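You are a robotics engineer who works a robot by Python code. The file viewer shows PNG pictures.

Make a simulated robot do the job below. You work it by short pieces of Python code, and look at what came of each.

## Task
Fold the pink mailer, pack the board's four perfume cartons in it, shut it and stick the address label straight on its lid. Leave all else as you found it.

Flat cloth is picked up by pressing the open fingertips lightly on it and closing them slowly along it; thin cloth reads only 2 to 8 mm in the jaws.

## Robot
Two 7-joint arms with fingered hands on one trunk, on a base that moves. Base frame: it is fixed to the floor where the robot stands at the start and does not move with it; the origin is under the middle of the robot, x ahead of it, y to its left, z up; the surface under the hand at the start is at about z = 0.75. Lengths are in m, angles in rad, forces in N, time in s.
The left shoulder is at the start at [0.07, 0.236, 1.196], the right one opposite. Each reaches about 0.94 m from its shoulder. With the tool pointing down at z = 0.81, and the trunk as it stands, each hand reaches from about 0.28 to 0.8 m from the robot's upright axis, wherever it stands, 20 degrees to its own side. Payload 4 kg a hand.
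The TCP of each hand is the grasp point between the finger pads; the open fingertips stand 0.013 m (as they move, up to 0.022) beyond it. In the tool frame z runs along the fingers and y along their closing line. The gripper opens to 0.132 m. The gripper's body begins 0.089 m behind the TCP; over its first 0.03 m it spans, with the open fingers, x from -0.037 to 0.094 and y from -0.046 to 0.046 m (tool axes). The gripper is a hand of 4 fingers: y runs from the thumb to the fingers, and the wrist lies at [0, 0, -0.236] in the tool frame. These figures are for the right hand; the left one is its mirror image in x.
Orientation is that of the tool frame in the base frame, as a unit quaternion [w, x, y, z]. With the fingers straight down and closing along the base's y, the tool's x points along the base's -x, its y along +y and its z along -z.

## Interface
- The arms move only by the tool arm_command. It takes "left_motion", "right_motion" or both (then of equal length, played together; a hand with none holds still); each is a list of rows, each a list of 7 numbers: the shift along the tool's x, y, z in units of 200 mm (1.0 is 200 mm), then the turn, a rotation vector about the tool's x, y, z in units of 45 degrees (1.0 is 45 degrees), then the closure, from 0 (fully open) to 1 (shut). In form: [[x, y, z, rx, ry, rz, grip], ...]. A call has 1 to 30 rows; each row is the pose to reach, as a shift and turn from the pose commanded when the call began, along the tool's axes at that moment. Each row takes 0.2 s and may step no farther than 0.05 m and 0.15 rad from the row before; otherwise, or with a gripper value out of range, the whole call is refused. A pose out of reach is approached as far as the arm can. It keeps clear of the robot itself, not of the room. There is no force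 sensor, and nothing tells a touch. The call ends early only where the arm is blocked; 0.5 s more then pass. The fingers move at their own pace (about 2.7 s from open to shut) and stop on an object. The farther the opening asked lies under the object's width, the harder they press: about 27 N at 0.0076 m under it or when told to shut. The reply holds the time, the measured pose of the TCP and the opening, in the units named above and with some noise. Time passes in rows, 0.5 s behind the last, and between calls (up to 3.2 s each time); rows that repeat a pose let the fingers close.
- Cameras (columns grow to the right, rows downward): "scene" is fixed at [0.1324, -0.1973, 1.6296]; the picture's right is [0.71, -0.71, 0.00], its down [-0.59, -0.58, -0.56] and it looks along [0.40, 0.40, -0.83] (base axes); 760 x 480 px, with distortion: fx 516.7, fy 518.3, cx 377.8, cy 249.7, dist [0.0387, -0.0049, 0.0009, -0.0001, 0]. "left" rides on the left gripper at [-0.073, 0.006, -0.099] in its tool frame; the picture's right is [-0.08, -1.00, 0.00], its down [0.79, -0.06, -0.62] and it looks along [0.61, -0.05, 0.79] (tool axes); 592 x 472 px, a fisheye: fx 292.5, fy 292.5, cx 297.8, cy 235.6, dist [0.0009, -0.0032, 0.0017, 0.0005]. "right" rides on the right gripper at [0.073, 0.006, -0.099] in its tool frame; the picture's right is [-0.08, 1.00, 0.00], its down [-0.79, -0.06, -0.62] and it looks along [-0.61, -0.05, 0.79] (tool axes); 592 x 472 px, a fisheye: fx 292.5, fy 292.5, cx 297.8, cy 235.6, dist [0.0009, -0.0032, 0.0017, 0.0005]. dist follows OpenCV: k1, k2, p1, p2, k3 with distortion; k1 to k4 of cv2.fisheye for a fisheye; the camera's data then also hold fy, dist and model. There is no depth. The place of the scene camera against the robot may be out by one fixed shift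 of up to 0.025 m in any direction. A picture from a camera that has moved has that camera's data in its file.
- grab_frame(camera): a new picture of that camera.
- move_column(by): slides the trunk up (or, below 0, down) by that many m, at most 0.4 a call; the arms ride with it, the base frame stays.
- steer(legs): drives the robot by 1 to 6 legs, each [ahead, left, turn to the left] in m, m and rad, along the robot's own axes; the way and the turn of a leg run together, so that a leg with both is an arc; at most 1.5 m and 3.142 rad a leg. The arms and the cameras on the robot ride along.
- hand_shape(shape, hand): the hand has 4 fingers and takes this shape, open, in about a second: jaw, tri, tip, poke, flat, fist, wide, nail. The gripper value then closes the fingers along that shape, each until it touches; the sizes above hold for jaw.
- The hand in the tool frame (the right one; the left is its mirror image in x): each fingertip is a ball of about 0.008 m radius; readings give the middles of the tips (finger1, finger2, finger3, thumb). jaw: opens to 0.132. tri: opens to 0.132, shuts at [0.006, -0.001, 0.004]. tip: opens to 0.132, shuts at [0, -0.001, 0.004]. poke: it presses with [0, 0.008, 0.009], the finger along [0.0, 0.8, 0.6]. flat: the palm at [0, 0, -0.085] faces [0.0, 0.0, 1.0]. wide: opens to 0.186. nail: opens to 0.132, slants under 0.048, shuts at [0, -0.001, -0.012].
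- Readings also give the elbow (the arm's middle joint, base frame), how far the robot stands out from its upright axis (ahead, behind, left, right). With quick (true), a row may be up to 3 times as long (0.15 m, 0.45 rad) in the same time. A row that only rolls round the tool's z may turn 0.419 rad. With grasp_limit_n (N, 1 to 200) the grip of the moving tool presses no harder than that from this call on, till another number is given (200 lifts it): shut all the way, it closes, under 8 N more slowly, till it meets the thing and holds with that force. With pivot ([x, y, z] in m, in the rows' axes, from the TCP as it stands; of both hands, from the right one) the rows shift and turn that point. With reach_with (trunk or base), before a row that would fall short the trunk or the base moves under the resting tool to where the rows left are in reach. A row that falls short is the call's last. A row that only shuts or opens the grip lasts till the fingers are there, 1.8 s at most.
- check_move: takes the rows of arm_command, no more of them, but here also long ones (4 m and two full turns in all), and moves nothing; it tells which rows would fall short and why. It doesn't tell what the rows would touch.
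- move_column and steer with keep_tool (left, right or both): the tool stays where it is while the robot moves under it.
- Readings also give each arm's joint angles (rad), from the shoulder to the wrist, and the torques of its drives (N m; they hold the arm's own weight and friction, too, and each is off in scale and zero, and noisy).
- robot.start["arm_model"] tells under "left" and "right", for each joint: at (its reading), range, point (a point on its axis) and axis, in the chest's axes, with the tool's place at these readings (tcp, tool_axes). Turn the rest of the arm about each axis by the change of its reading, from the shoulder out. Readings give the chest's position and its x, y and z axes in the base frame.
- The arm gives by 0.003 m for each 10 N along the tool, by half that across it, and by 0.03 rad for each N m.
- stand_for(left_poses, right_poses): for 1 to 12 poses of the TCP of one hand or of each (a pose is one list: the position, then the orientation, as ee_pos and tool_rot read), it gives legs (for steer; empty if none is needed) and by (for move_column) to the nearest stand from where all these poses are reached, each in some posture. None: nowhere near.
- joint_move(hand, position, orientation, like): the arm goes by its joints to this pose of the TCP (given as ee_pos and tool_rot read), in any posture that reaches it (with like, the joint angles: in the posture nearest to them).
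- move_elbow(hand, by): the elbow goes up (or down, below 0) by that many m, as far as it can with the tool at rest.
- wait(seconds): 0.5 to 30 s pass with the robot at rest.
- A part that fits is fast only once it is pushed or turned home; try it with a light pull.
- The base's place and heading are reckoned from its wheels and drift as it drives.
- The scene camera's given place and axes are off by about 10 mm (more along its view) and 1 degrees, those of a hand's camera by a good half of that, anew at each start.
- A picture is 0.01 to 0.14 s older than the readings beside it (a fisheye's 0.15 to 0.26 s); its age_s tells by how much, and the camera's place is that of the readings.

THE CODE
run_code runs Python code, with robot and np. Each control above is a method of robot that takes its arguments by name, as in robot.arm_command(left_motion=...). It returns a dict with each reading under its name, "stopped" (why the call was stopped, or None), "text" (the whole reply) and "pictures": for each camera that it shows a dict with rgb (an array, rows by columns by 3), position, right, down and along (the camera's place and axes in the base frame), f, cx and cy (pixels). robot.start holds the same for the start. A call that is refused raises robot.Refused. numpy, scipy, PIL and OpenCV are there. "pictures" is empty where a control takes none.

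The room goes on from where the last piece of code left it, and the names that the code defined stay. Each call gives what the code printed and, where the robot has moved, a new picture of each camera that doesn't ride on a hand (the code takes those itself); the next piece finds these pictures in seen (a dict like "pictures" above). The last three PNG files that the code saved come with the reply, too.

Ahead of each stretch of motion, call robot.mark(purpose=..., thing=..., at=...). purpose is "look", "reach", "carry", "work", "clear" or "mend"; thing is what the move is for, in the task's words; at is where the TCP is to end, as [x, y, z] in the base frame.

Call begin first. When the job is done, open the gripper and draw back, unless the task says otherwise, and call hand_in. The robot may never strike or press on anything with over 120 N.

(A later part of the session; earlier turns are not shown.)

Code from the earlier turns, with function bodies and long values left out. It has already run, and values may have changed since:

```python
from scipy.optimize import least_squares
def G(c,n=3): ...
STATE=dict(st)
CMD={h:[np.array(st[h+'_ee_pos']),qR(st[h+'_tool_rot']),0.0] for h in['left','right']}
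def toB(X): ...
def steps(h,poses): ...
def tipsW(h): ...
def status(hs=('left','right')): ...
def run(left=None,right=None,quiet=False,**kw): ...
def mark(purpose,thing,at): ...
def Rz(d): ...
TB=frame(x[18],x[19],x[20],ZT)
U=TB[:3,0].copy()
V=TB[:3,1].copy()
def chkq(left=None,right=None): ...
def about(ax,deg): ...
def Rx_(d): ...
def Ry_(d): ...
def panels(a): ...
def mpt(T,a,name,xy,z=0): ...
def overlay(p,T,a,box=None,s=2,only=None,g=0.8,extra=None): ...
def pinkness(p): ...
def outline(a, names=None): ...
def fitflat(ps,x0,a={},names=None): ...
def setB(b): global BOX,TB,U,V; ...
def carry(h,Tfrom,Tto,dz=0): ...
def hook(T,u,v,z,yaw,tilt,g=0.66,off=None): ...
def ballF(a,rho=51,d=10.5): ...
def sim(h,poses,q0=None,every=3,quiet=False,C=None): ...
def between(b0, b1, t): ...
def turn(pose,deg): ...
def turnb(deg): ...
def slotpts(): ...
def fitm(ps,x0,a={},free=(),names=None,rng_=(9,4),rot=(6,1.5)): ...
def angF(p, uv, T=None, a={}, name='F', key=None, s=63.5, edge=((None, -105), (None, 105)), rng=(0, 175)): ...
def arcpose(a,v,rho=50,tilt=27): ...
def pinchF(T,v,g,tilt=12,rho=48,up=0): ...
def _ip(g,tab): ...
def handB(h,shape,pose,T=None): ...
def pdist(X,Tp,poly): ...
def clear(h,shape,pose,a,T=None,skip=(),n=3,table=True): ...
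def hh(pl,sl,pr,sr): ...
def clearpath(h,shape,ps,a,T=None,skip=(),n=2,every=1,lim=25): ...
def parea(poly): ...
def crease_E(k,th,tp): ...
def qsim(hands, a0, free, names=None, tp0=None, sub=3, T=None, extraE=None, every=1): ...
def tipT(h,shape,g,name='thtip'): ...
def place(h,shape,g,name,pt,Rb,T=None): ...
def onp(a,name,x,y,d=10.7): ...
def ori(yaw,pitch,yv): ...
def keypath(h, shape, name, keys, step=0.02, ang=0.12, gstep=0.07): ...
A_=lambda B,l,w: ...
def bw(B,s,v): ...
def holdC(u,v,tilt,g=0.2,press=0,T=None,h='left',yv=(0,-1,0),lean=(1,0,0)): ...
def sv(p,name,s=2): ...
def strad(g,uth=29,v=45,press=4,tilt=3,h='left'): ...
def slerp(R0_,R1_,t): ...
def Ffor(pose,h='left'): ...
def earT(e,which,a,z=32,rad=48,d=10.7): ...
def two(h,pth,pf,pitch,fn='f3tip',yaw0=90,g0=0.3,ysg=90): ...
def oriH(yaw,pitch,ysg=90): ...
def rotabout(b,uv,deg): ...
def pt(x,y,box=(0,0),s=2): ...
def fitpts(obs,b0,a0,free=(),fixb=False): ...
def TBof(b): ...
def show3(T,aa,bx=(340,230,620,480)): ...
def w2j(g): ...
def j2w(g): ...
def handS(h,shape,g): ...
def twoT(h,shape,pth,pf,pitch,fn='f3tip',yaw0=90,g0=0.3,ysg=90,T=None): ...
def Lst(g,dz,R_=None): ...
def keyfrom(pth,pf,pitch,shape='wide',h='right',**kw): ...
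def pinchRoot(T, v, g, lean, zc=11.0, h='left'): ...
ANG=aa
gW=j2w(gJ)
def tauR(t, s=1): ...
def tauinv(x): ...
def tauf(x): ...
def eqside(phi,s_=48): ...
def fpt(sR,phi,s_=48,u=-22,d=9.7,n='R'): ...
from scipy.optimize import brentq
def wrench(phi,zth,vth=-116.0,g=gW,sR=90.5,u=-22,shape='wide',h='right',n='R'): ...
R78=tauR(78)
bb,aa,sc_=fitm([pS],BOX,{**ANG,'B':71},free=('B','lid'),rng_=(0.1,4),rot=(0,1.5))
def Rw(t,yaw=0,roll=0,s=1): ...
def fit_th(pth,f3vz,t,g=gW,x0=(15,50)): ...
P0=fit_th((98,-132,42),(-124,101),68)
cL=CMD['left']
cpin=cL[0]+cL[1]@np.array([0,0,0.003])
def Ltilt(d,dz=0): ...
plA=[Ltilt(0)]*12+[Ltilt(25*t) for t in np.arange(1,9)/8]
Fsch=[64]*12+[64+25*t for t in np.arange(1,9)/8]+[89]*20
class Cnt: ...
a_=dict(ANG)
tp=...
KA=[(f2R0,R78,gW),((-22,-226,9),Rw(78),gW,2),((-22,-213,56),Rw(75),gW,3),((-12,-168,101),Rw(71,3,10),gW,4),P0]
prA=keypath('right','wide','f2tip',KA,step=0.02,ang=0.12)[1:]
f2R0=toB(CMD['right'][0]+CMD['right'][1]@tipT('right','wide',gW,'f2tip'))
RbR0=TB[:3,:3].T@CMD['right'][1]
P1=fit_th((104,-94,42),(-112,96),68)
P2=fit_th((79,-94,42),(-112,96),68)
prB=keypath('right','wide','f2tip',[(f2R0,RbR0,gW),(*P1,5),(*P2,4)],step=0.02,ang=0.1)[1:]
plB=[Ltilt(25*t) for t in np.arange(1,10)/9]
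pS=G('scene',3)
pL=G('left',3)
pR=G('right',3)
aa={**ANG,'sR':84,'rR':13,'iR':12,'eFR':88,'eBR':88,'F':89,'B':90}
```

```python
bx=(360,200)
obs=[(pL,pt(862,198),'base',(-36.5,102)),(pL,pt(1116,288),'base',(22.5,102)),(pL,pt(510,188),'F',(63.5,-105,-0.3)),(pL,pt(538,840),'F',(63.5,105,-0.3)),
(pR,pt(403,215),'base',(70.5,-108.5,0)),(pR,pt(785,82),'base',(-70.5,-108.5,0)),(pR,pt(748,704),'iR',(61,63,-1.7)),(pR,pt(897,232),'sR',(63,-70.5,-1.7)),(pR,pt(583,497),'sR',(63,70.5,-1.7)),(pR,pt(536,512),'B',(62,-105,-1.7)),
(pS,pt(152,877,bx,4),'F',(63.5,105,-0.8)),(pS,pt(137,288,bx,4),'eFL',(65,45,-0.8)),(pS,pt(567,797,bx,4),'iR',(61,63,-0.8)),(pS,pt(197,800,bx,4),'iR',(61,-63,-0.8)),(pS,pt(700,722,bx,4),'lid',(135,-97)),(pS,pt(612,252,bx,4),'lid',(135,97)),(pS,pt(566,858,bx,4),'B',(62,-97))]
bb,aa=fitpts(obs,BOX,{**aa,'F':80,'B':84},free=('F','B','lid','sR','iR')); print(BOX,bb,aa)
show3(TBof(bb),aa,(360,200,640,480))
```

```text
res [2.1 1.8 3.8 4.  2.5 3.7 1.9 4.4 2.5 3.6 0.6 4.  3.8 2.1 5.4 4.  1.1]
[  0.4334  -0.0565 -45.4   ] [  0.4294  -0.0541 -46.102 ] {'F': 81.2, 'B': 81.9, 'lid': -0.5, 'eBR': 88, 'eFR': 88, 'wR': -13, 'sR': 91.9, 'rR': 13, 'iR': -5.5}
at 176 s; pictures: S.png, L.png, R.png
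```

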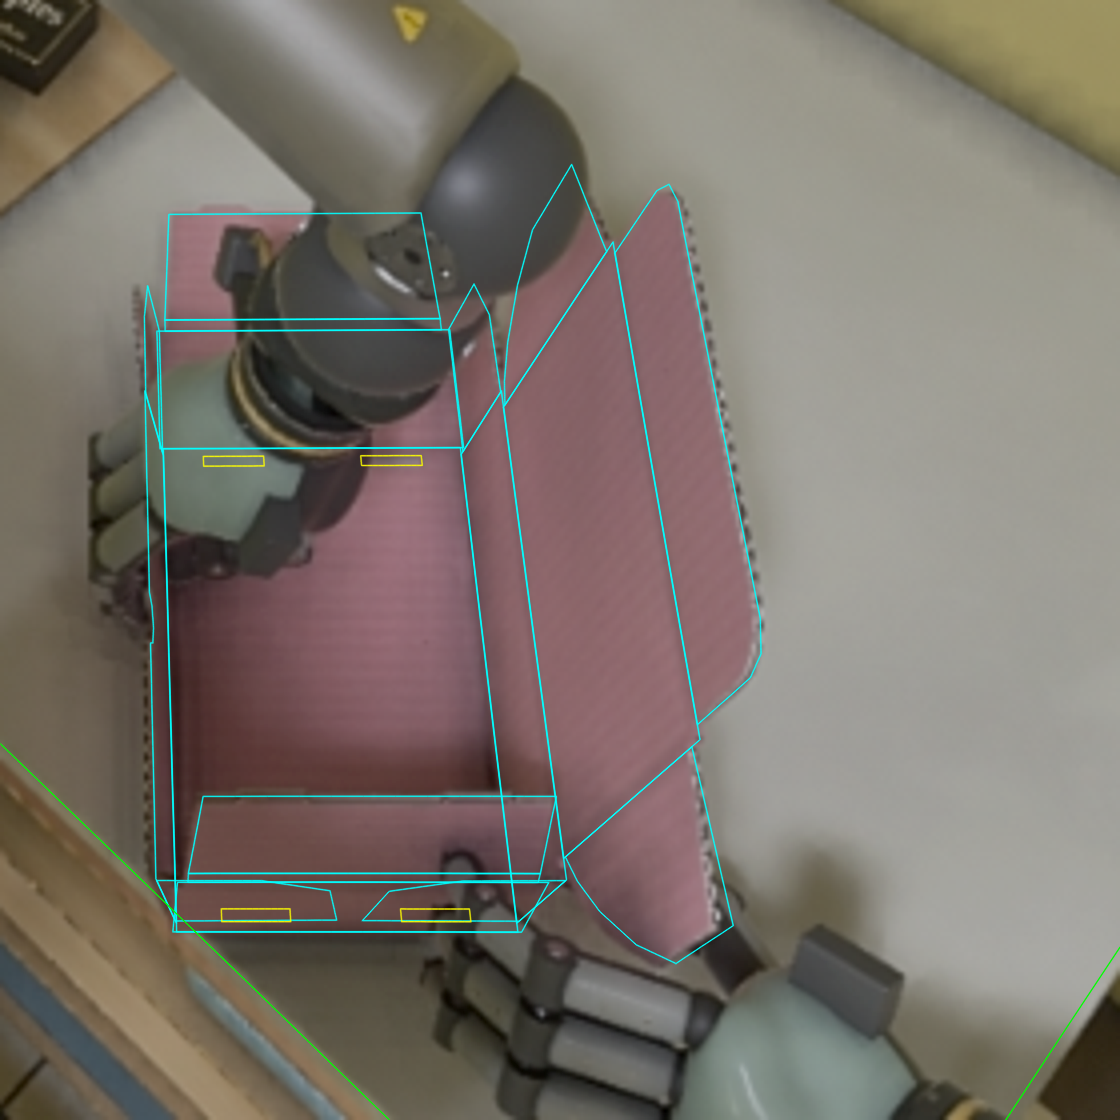

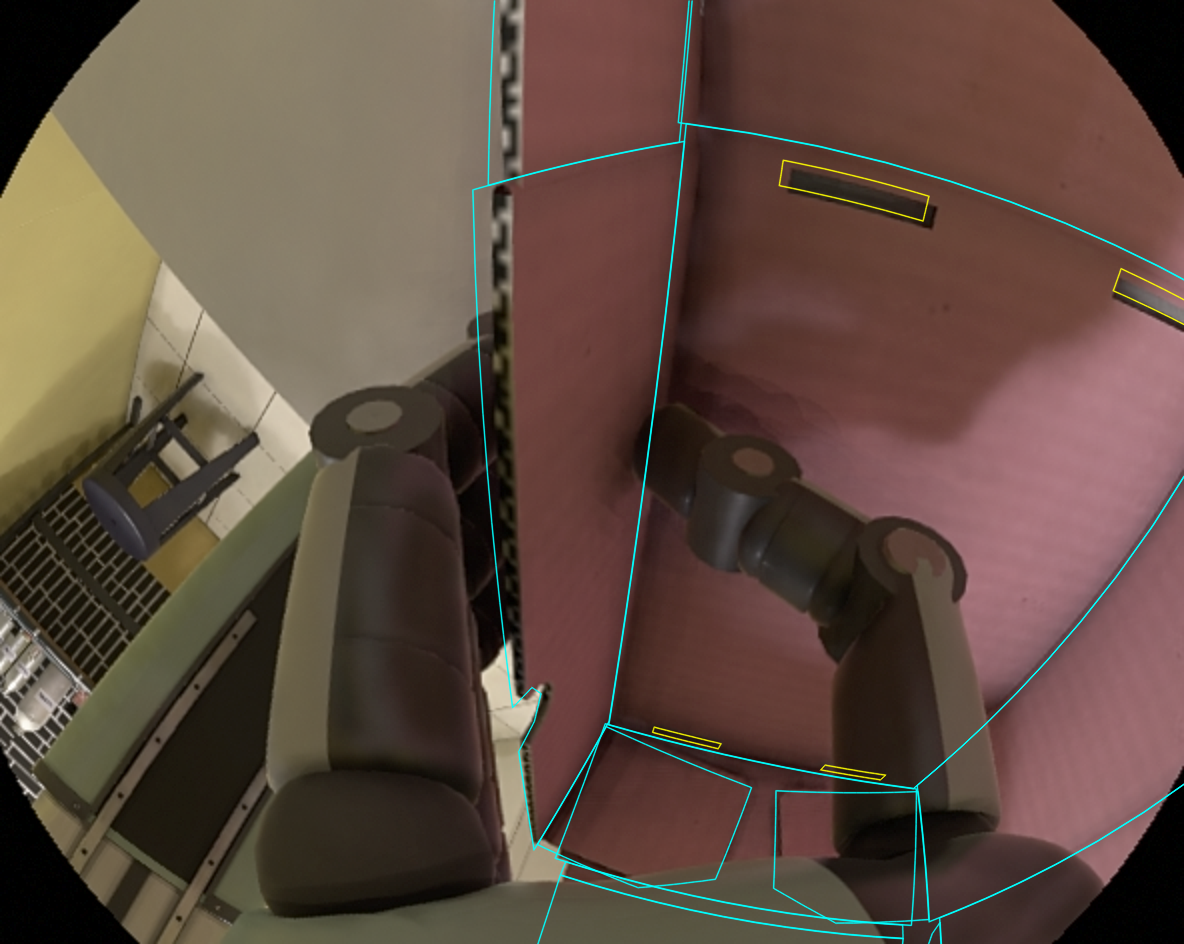

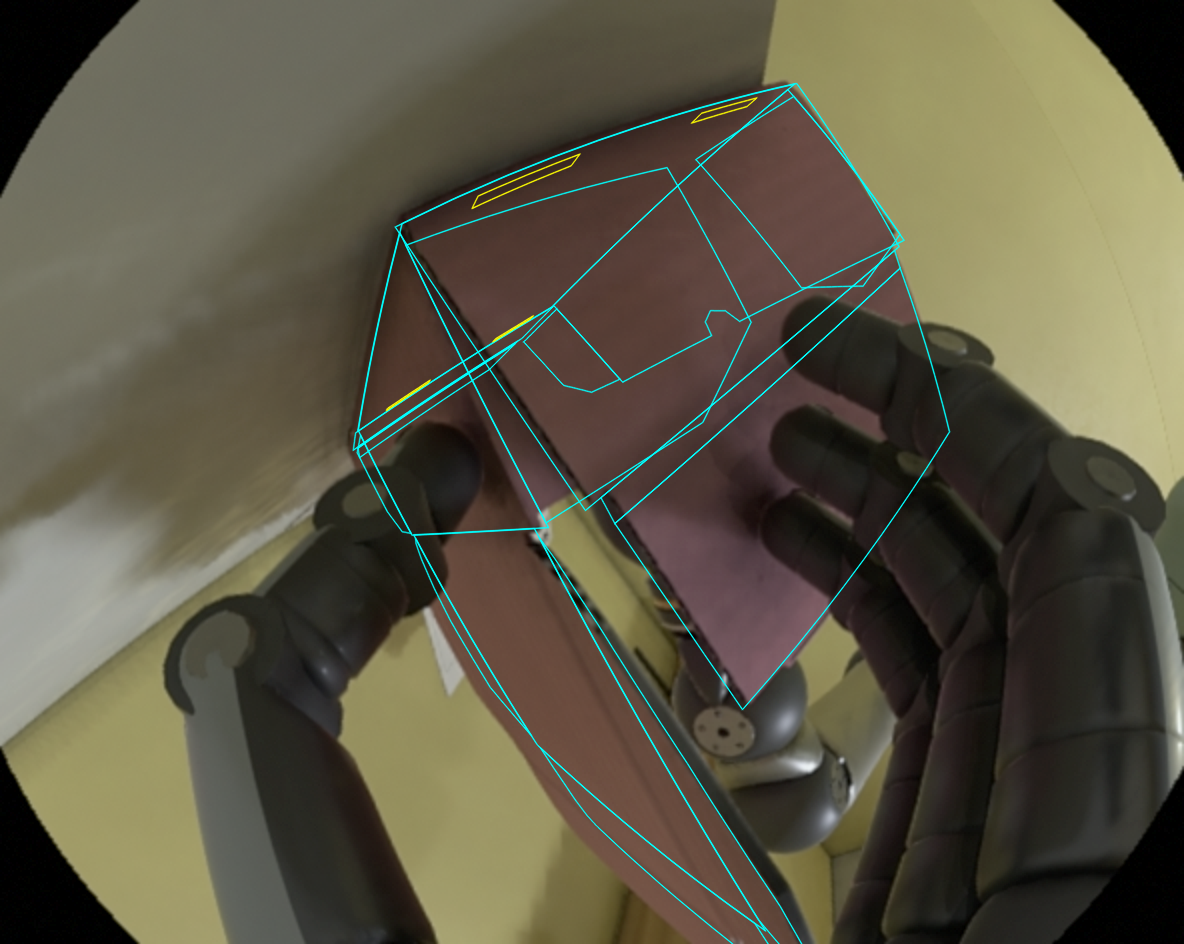

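```python
setB(np.array([0.431,-0.0555,-46.0]))
f2R0=toB(CMD['right'][0]+CMD['right'][1]@tipT('right','wide',gW,'f2tip')); RbR0=TB[:3,:3].T@CMD['right'][1]; print(toB(tipsW('right')))
Q1=fit_th((75,-95,43),(-113,97),68); Q2=fit_th((86,-123,43),(-108,100),68); Q3=fit_th((48,-121,46),(-95,108),64,x0=(10,35))
Q4,s4,t4=wrench(48,50,vth=-117,u=-15); print(Q4[0],s4,t4)
prC=keypath('right','wide','f2tip',[(f2R0,RbR0,gW),(*Q1,3),(*Q1,1),Q2,Q3,Q4],step=0.015,ang=0.1)[1:]
plC=[Ltilt(25+9*t) for t in (0.34,0.67,1)]
print(len(prC),hh(plC,'jaw',prC,'wide'),chkq(plC,prC))
o,tp=qsim([('right','wide',prC)],{**ANG,'eBR':90,'sR':86,'rR':13,'iR':12,'B':83,'lid':-1},['sR','rR','iR','B'],names=['sR','rR','iR','B','wR','lid'],tp0={'B':81,'sR':38},every=2,extraE=lambda aa,P:0.5*0.02*max(0,aa['sR']-91.5)**2)
```

```text
[[  25.8931 -140.0686   61.8923]
 [  29.6293 -126.5114   80.2295]
 [  31.9141 -111.8431   97.7246]
 [  82.1043  -93.0351   43.6385]]
[46.1 56.7] [0. 0.] [[18.0, -141.0, 61.0], [21.0, -127.0, 79.0], [25.0, -113.0, 97.0]]
[12.3 52.6] [ 0. -0.] [[14.0, -127.0, 66.0], [26.0, -118.0, 83.0], [38.0, -108.0, 100.0]]
[10.7 40.7] [-0.  0.] [[-19.0, -114.0, 81.0], [-3.0, -105.0, 95.0], [13.0, -95.0, 108.0]]
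[-15.     -75.8318 109.432 ] 48.0 56.6
23 (58.2, 22, 'conn', 'f2tip') every row is in reach
0 {'sR': 84, 'rR': 18, 'iR': 14, 'B': 89} [('R.f3tip', 'iR', [24, 30, -9], 1.1), ('R.thtip', 'B', [41, -93, -10], 0.6)]
2 {'sR': 83, 'rR': 18, 'iR': 14, 'B': 96} [('R.f3tip', 'iR', [25, 25, -9], 1.1), ('R.thtip', 'B', [40, -95, -10], 1.1)]
4 {'sR': 83, 'rR': 18, 'iR': 15, 'B': 92} [('R.f3tip', 'iR', [26, 27, -9], 1.1), ('R.thtip', 'B', [41, -99, -10], 0.8)]
6 {'sR': 83, 'rR': 19, 'iR': 15, 'B': 86} [('R.f3tip', 'iR', [27, 31, -9], 1.1), ('R.thtip', 'B', [42, -106, -10], 0.4)]
8 {'sR': 83, 'rR': 19, 'iR': 16, 'B': 80} [('R.f3tip', 'iR', [28, 35, -9], 1.1)]
10 {'sR': 84, 'rR': 19, 'iR': 15, 'B': 80} [('R.f2tip', 'iR', [9, 26, -10], 0.2), ('R.f3tip', 'iR', [29, 38, -9], 1.0)]
12 {'sR': 87, 'rR': 20, 'iR': 16, 'B': 80} [('R.thtip', 'sR', [44, 61, -11], 0.3), ('R.f2tip', 'iR', [18, 7, -10], 0.2), ('R.f3tip', 'iR', [35, 21, -9], 0.8)]
14 {'sR': 88, 'rR': 21, 'iR': 17, 'B': 80} [('R.f1tip', 'iR', [10, -22, -10], 0.3), ('R.f2tip', 'iR', [25, -4, -10], 0.4), ('R.f3tip', 'iR', [40, 13, -10], 0.5)]
16 {'sR': 90, 'rR': 21, 'iR': 17, 'B': 80} [('R.f1tip', 'iR', [18, -27, -10], 0.6), ('R.f2tip', 'iR', [29, -7, -10], 0.4), ('R.f3tip', 'iR', [41, 13, -10], 0.2)]
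18 {'sR': 91, 'rR': 22, 'iR': 18, 'B': 80} [('R.f1tip', 'iR', [27, -31, -9], 1.0), ('R.f2tip', 'iR', [35, -10, -10], 0.2)]
20 {'sR': 89, 'rR': 26, 'iR': 23, 'B': 80} [('R.f1tip', 'iR', [38, -35, -9], 1.1)]
22 {'sR': 92, 'rR': 24, 'iR': 22, 'B': 80} [('R.thtip', 'sR', [48, -15, -10], 2.0), ('R.f1tip', 'iR', [47, -38, -10], 0.3), ('R.f2tip', 'iR', [47, -15, -10], 0.3), ('R.f3tip', 'iR', [47, 8, -10], 0.3)]
at 176 s; pictures: scene
```

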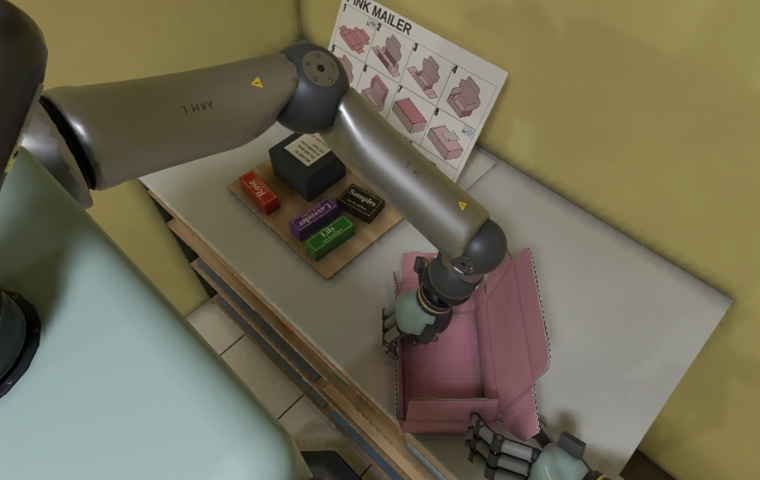

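```python
Q1=fit_th((76,-95,43),(-112,97),68); Q2=fit_th((84,-123,43),(-106,100),68)
prC=keypath('right','wide','f2tip',[(f2R0,RbR0,gW),(*Q1,3),Q2,Q3,Q4],step=0.018,ang=0.125)[1:]
mark('work','pink mailer: roll right side wall over',prC[-1][0])
run(plC,prC)
pS=G('scene',3); pL=G('left',3); pR=G('right',3)
aa={**ANG,'sR':91,'rR':24,'iR':22,'eFR':90,'eBR':90,'F':89,'B':82,'lid':-2}
show3(TB,aa,(360,200,640,480))
```

```text
[44.9 56.7] [-0.  0.] [[18.0, -140.0, 61.0], [22.0, -126.0, 79.0], [25.0, -112.0, 97.0]]
[ 9.9 52.6] [ 0. -0.] [[12.0, -124.0, 66.0], [24.0, -115.0, 83.0], [37.0, -106.0, 100.0]]
["left joints allow a turn about the tool's z of: [2.094, -4.189]", "right joints allow a turn about the tool's z of: [2.443, -3.491]"]
t 179.7
left B [-68.2  45.8  16.3] dev [ 2.1 -0.   3.7] rot dev [-0.   0.   0.2] w 0.006 g 1.0
   tips [[-77.1, 68.8, 16.9], [-77.8, 46.2, 16.5], [-78.4, 23.3, 16.8], [-63.1, 46.4, 14.2]]
   q [1.365, -0.234, -2.222, 1.021, -1.367, 0.356, -1.126] tau [14.02, -3.0, 2.81, -0.48, -0.08, 0.24, 0.01]
right B [ -13.9 -101.4   83.1] dev [ 1.1 -1.8  0.6] rot dev [ 0.   0.1 -0.1] w 0.0554 g 0.705
   tips [[-36.7, -77.4, 109.3], [-13.6, -77.8, 109.8], [9.3, -77.0, 111.5], [-14.1, -118.0, 49.7]]
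   q [0.14, 1.175, -1.395, 2.264, 0.408, -0.344, 0.555] tau [6.38, 9.15, 3.56, 6.02, 0.83, 0.83, -0.01]
at 180 s; pictures: scene, S.png, L.png, R.png
```

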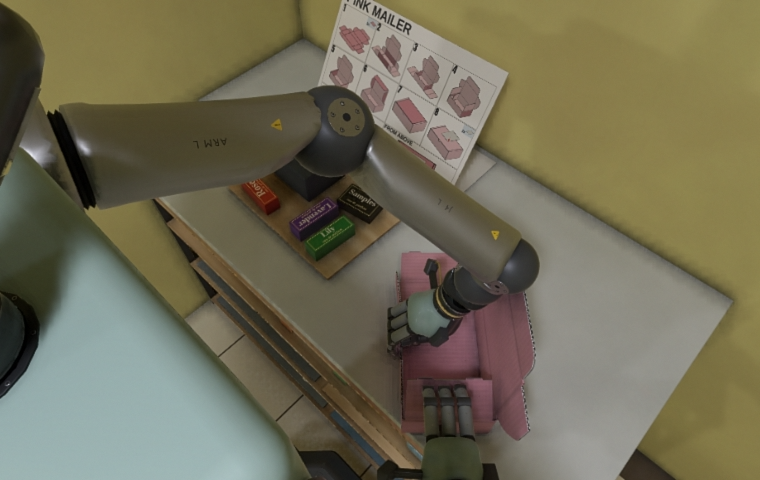

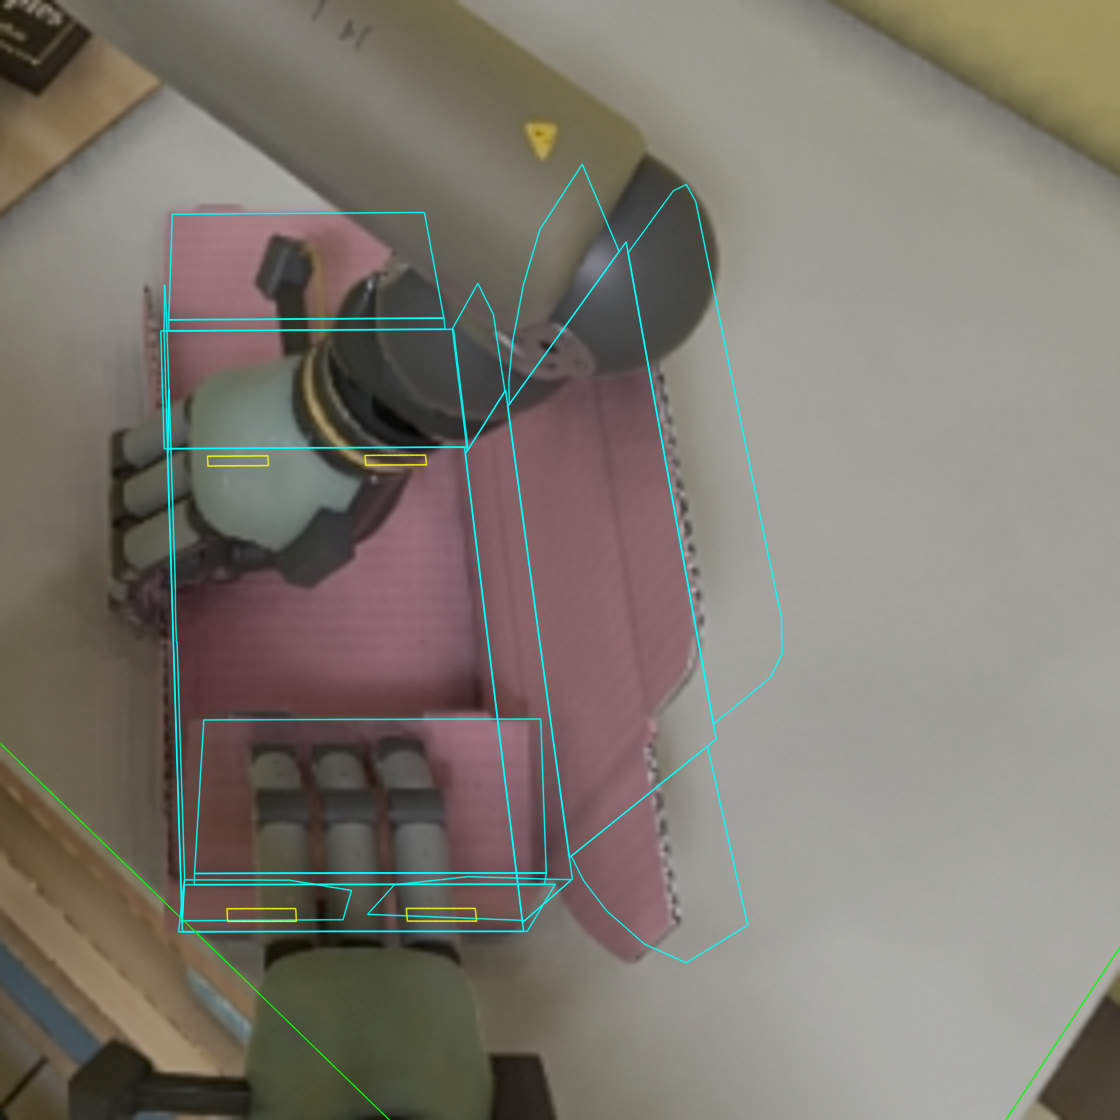

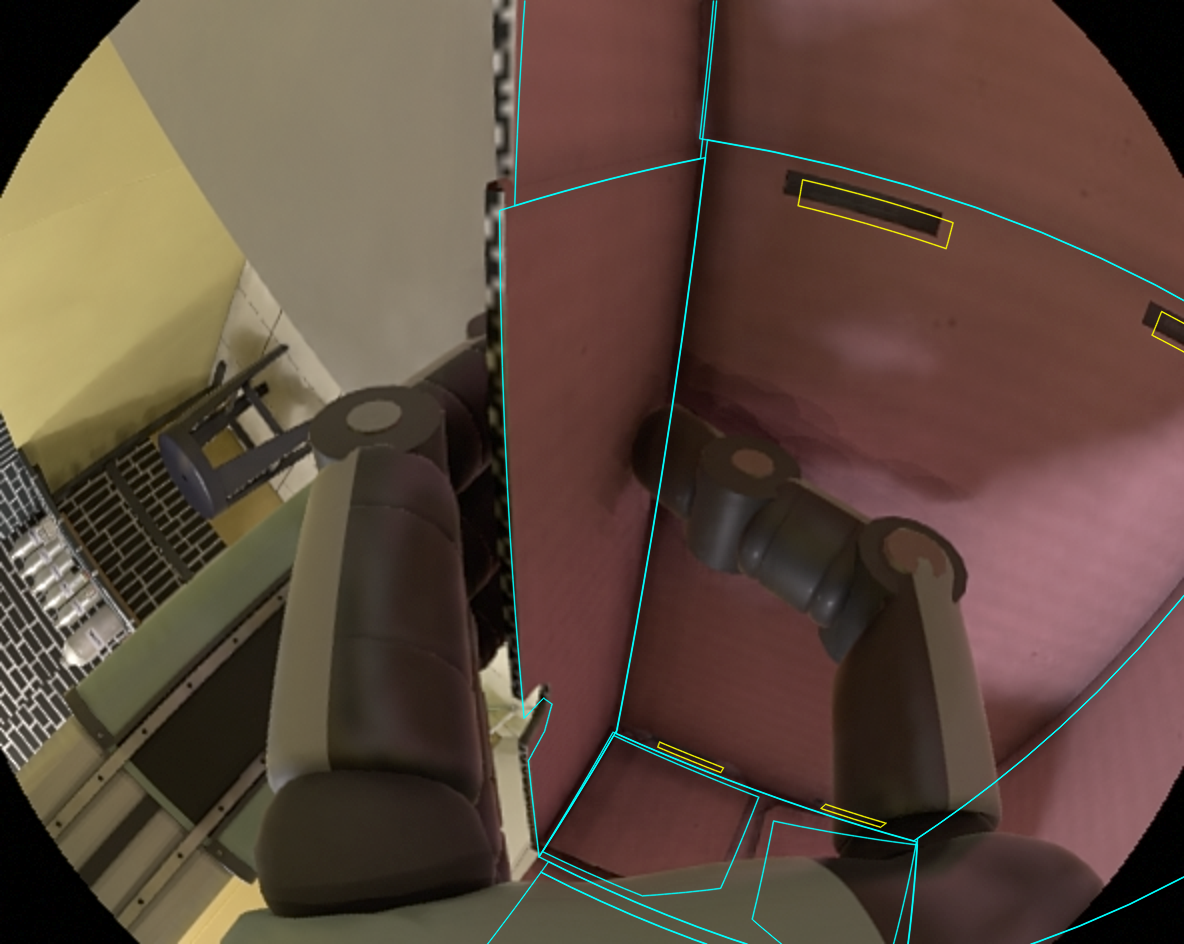

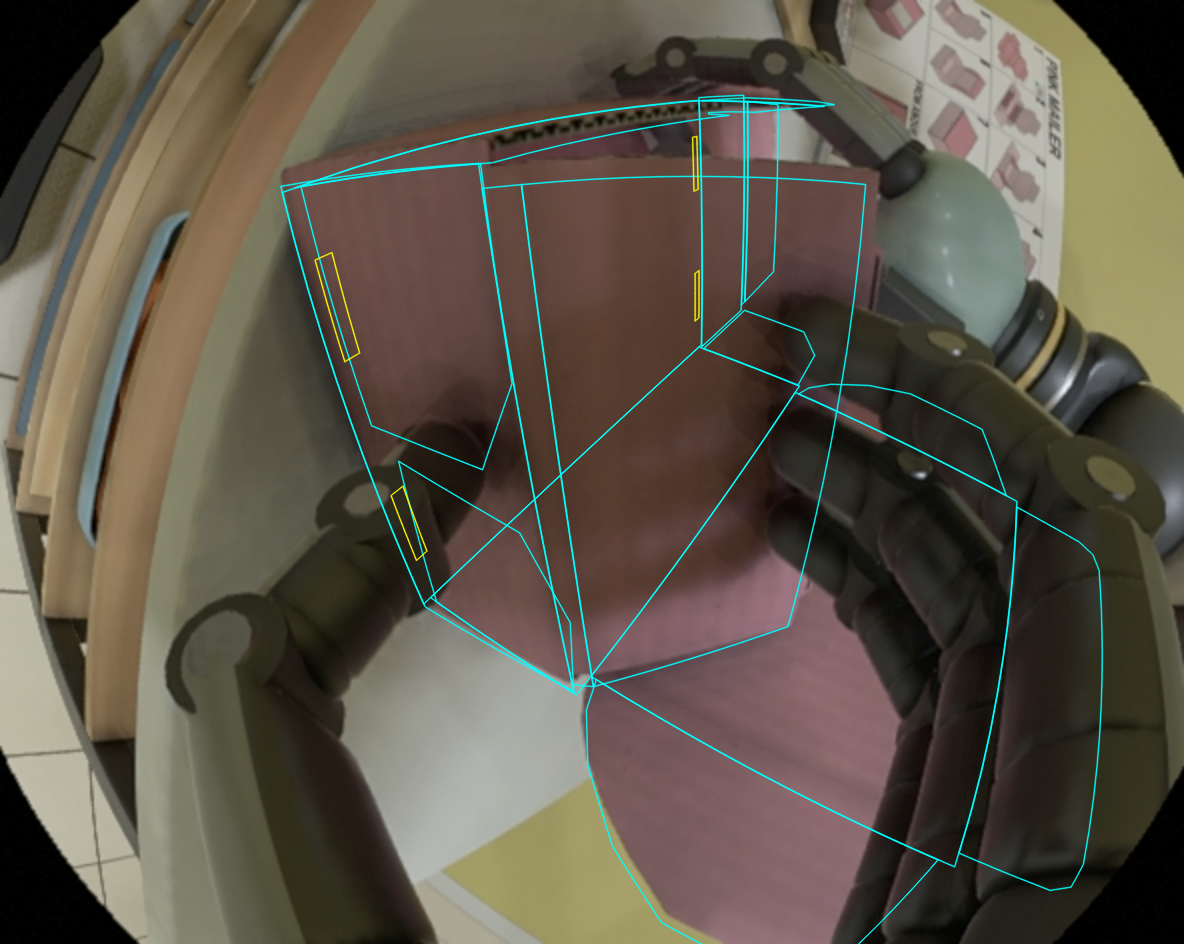

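```python
b=BOX.copy(); b[:2]+=(-0.004*U+0.0015*V)[:2]; setB(b); ANG.update({'F':89,'B':89,'eFR':90,'eBR':90,'sR':90,'lid':-2})
f2R0=toB(CMD['right'][0]+CMD['right'][1]@tipT('right','wide',gW,'f2tip')); RbR0=TB[:3,:3].T@CMD['right'][1]; print(toB(tipsW('right')))
KW=[(f2R0,RbR0,gW)]
for phi,zth in ((62,49),(76,46),(90,42),(104,36)):
    k_,s_,t_=wrench(phi,zth,vth=-117.5,u=-12); KW.append((*k_,2)); print(phi,s_,t_,np.round(k_[0]))
prD=keypath('right','wide','f2tip',KW)[1:]
print(hh([CMD['left']],'jaw',prD,'wide'),chkq(None,prD)); clearpath('right','wide',prD,ANG,skip=('sR','rR','iR'),n=2,lim=20,every=2)
mark('work','pink mailer: roll right side wall over',prD[-1][0])
run(None,prD); status(('left',))
pS=G('scene',3); pL=G('left',3); pR=G('right',3)
aa={**ANG,'sR':91,'rR':52,'iR':51}
show3(TB,aa,(360,200,640,480))
```

```text
[[ -32.7475  -78.9219  109.2996]
 [  -9.6473  -79.3472  109.7542]
 [  13.2573  -78.532   111.5479]
 [ -10.1161 -119.4566   49.7193]]
62 47.7 46.9 [-12. -67. 101.]
76 47.5 38.9 [-12. -60.  90.]
90 48.5 31.5 [-12. -55.  78.]
104 50.9 25.1 [-12. -51.  65.]
(34.4, 7, 'conn', 'f2M') every row is in reach
  0 [('eFR', 2.4, 'thtip'), ('eBR', 10.5, 'thtip')]
  2 [('eFR', 1.8, 'thtip'), ('eBR', 10.6, 'thtip')]
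  4 [('eFR', 1.8, 'thtip'), ('eBR', 10.5, 'thtip')]
  6 [('eFR', 1.8, 'thtip'), ('eBR', 10.4, 'thtip')]
["right joints allow a turn about the tool's z of: [1.571, -4.712]"]
t 181.8
right B [-10.  -88.2  54.9] dev [ 2.  -2.6  0.3] rot dev [ 0.2 -0.1 -0.1] w 0.0549 g 0.705
   tips [[-32.8, -54.2, 64.7], [-9.9, -53.8, 65.2], [13.2, -54.7, 65.7], [-10.1, -119.8, 35.0]]
   q [0.569, 0.913, -1.278, 2.258, -0.859, -0.883, 1.543] tau [11.73, 6.22, 6.24, 5.01, 0.79, 0.12, 0.09]
left B [-64.3  44.3  16.4] dev [ 2.  -0.   3.8] rot dev [-0.   0.   0.2] w 0.0058 g 1.0
   tips [[-73.2, 67.3, 17.0], [-73.9, 44.7, 16.6], [-74.6, 21.8, 16.9], [-59.3, 44.9, 14.3]]
   q [1.367, -0.234, -2.22, 1.025, -1.368, 0.354, -1.122] tau [14.0, -2.53, 2.54, -0.38, -0.01, 0.26, -0.02]
at 182 s; pictures: scene, S.png, L.png, R.png
```

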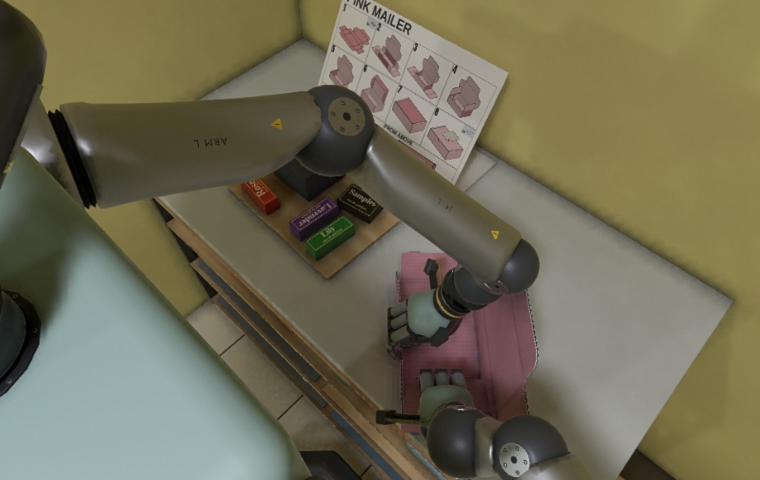

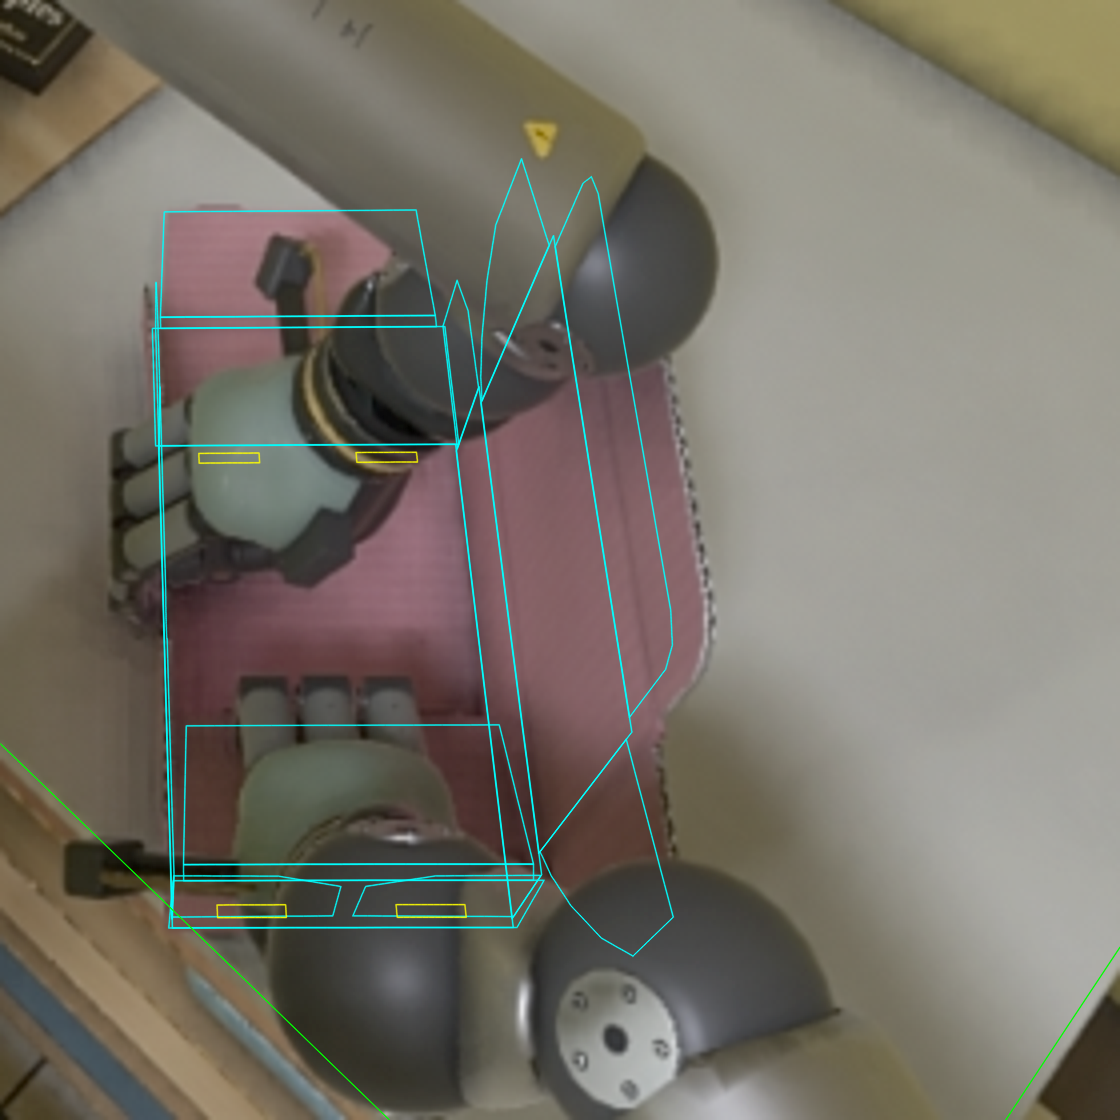

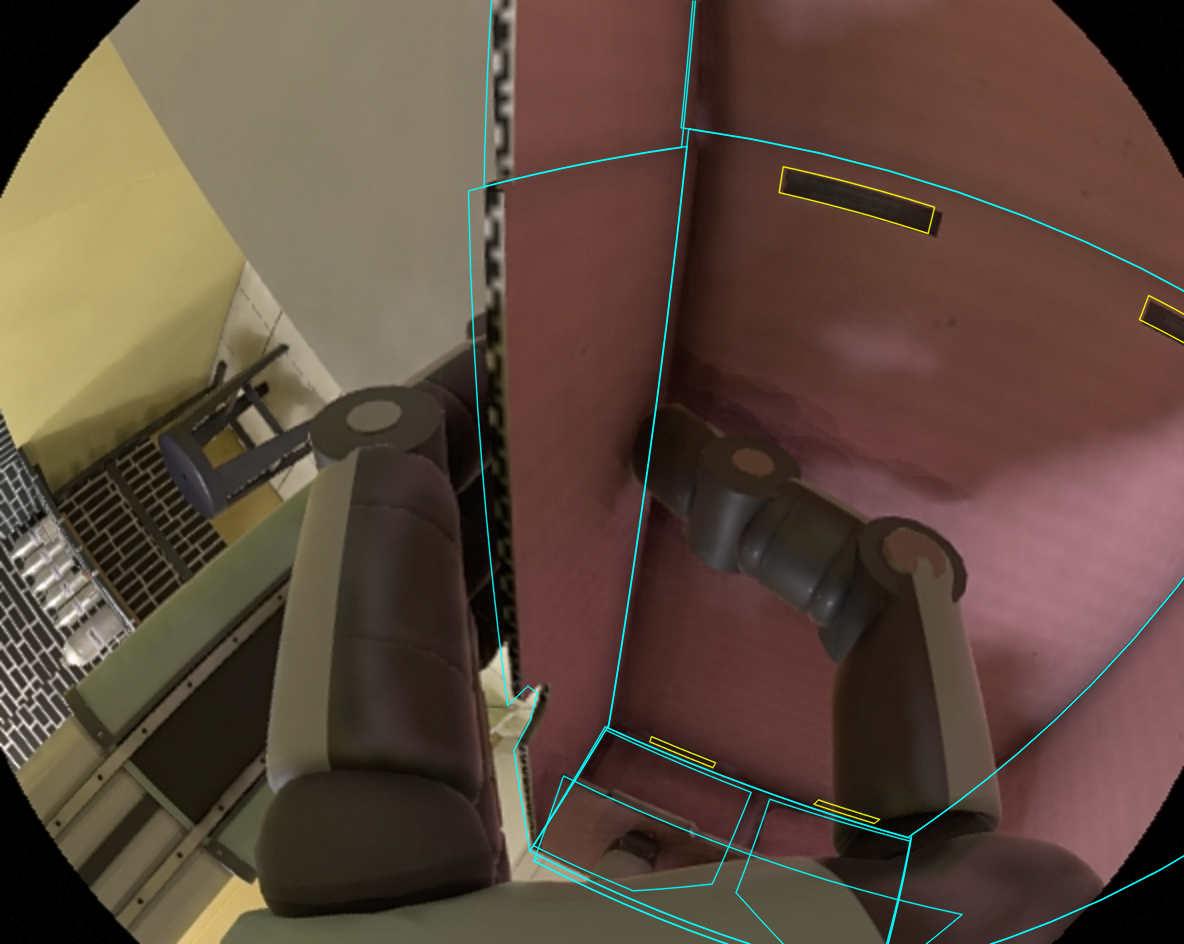

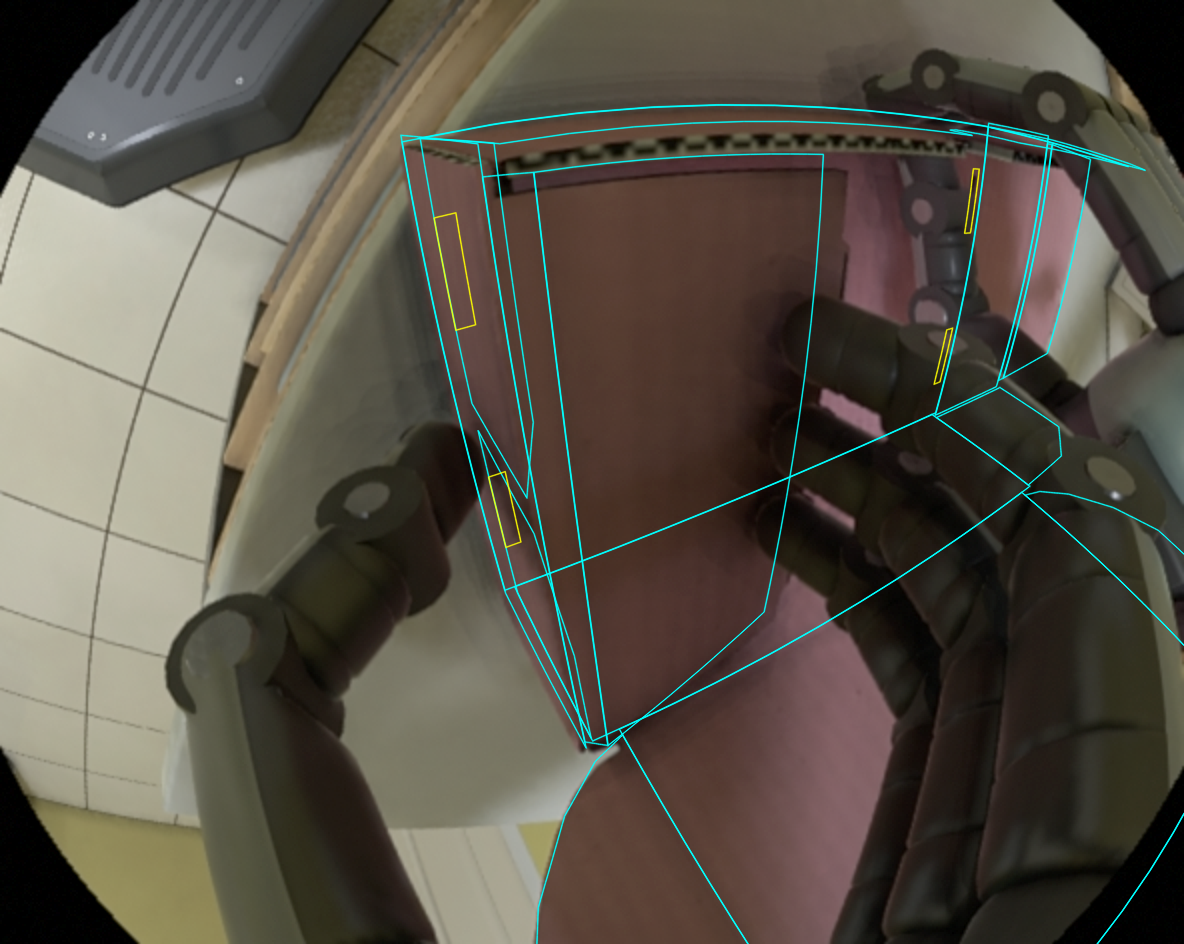

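```python
b=BOX.copy(); b[:2]+=(0.002*U+0.0005*V)[:2]; setB(b)
def book(phi,s_,zth,vth=-117.0,sR=90.5,u=-13,shape='wide',h='right',n='R'):
    s=1 if n=='R' else -1
    f_=fpt(sR,phi,s_,u,n=n); th_=np.array([u,vth,zth]); d=f_-th_; D=np.linalg.norm(d)
    dvf=lambda g:(tipT(h,shape,g,'f2tip')-tipT(h,shape,g,'thtip'))*1000
    g=brentq(lambda g:np.linalg.norm(dvf(g))-D,0,1); dv=dvf(g)
    t=np.degrees(np.arctan2(d[2],s*d[1])+np.arctan2(dv[2],dv[1])); print(phi,np.round(f_),'g',round(g,3),'tau',round(t,1)); return (th_,tauR(t,s),g)
thR0=toB(CMD['right'][0]+CMD['right'][1]@tipT('right','wide',gW)); RbR0=TB[:3,:3].T@CMD['right'][1]; print(thR0)
KC=[(thR0,RbR0,gW),(*book(120,49,30),3),(*book(135,47,26),4),(*book(150,45,22),5)]
book(165,44,20); book(180,43,18)
prE=keypath('right','wide','thtip',KC)[1:]; prE+=[prE[-1]]*2
print(hh([CMD['left']],'jaw',prE,'wide'),chkq(None,prE)); clearpath('right','wide',prE,ANG,skip=('sR','rR','iR','eFR','eBR'),n=2,lim=20,every=2)
o,tp=qsim([('right','wide',prE)],{**ANG,'sR':90,'rR':52,'iR':51},['sR','rR','iR'],tp0={'sR':41,'rR':16,'iR':15},every=3,extraE=lambda aa,P:0.5*0.02*max(0,aa['sR']-91.5)**2)
```

```text
[ -14. -118.   36.]
120 [-13. -55.  51.] g 0.744 tau 20.6
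135 [-13. -62.  40.] g 0.79 tau 16.7
150 [-13. -71.  32.] g 0.843 tau 14.3
165 [-13. -81.  25.] g 0.902 tau 10.8
180 [-13. -92.  22.] g 0.963 tau 11.0
(34.3, 2, 'conn', 'f2P') every row is in reach
  4 [('base', 18.6, 'thtip'), ('table', 19.0, 'thtip')]
  6 [('base', 16.7, 'thtip'), ('table', 17.0, 'thtip')]
  8 [('base', 15.2, 'thtip'), ('table', 15.4, 'thtip')]
  10 [('base', 13.7, 'thtip'), ('table', 13.8, 'thtip')]
  12 [('base', 12.9, 'thtip'), ('table', 13.0, 'thtip')]
0 {'sR': 91, 'rR': 58, 'iR': 51} [('R.thtip', 'sR', [32, -14, -10], 1.7), ('R.f1tip', 'iR', [48, -37, -10], 0.5), ('R.f2tip', 'iR', [48, -14, -10], 0.5), ('R.f3tip', 'iR', [48, 9, -10], 0.5)]
3 {'sR': 92, 'rR': 66, 'iR': 57} [('R.thtip', 'sR', [27, -13, -9], 3.2), ('R.f1tip', 'iR', [47, -36, -10], 0.5), ('R.f2tip', 'iR', [47, -13, -10], 0.5), ('R.f3tip', 'iR', [47, 10, -10], 0.5)]
6 {'sR': 91, 'rR': 71, 'iR': 64} [('R.thtip', 'sR', [24, -13, -9], 3.8), ('R.f1tip', 'iR', [46, -36, -10], 0.5), ('R.f2tip', 'iR', [46, -13, -10], 0.5), ('R.f3tip', 'iR', [46, 10, -10], 0.5)]
9 {'sR': 90, 'rR': 75, 'iR': 69} [('R.thtip', 'sR', [22, -13, -8], 4.6), ('R.f1tip', 'iR', [46, -36, -10], 0.6), ('R.f2tip', 'iR', [46, -13, -10], 0.6), ('R.f3tip', 'iR', [46, 10, -10], 0.6)]
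12 {'sR': 89, 'rR': 77, 'iR': 72} [('R.thtip', 'sR', [20, -13, -8], 5.2), ('R.f1tip', 'iR', [46, -36, -10], 0.6), ('R.f2tip', 'iR', [46, -13, -10], 0.6), ('R.f3tip', 'iR', [46, 10, -10], 0.6)]
13 {'sR': 89, 'rR': 77, 'iR': 72} [('R.thtip', 'sR', [20, -13, -8], 5.2), ('R.f1tip', 'iR', [46, -36, -10], 0.6), ('R.f2tip', 'iR', [46, -13, -10], 0.6), ('R.f3tip', 'iR', [46, 10, -10], 0.6)]
at 182 s; pictures: scene
```

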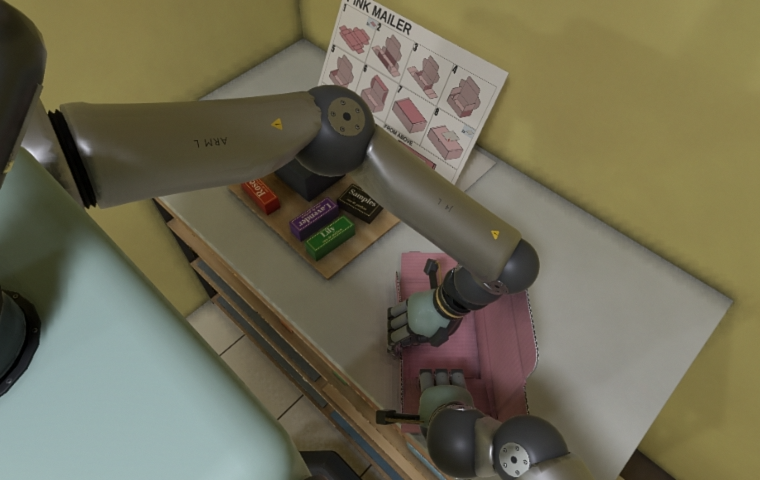

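```python
KC=[(thR0,RbR0,gW),(*book(120,48,34,-116.5),3),(*book(135,45,31,-116.5),4),(*book(150,42,28,-116.5),5)]
prE=keypath('right','wide','thtip',KC)[1:]; prE+=[prE[-1]]*2
print(hh([CMD['left']],'jaw',prE,'wide'),chkq(None,prE))
mark('work','pink mailer: roll right inner panel down',prE[-1][0])
run(None,prE); status(('left',)); print(np.round(np.array(STATE['right_fingertips'])*1000,1),tipT('right','wide',CMD['right'][2]))
G('scene',2)
pS=G('scene',2); pL=G('left',3); pR=G('right',3)
aa={**ANG,'sR':90,'rR':77,'iR':72}
show3(TB,aa,(360,200,640,480))
```

```text
120 [-13. -56.  52.] g 0.756 tau 18.1
135 [-13. -64.  42.] g 0.805 tau 13.5
150 [-13. -73.  34.] g 0.857 tau 10.6
(31.9, 2, 'conn', 'f2P') every row is in reach
["right joints allow a turn about the tool's z of: [1.047, -5.411]"]
t 185.2
right B [-12.1 -95.7  37.1] dev [ 0.9 -1.   1.6] rot dev [0.3 0.1 0.1] w 0.0325 g 0.857
   tips [[-34.9, -70.8, 37.2], [-11.9, -70.9, 37.0], [11.0, -72.8, 37.2], [-12.9, -118.7, 29.6]]
   q [0.92, 0.705, -1.546, 2.121, -1.265, -0.73, 2.047] tau [15.77, 2.3, 6.92, 3.28, 0.19, -0.04, -0.01]
left B [-66.3  43.8  16.4] dev [ 2.  -0.1  3.8] rot dev [-0.   0.   0.2] w 0.0058 g 1.0
   tips [[-75.1, 66.8, 17.0], [-75.8, 44.2, 16.6], [-76.5, 21.2, 16.9], [-61.2, 44.3, 14.3]]
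   q [1.365, -0.236, -2.222, 1.023, -1.367, 0.354, -1.122] tau [13.94, -2.46, 2.82, -0.59, 0.08, 0.18, -0.03]
[[ 22.8  24.5   4.7]
 [ -0.2  24.4   4.8]
 [-23.1  22.5   4.2]
 [  0.9 -24.    3. ]] [ 0.     -0.0227  0.0033]
at 186 s; pictures: scene, S.png, L.png, R.png
```

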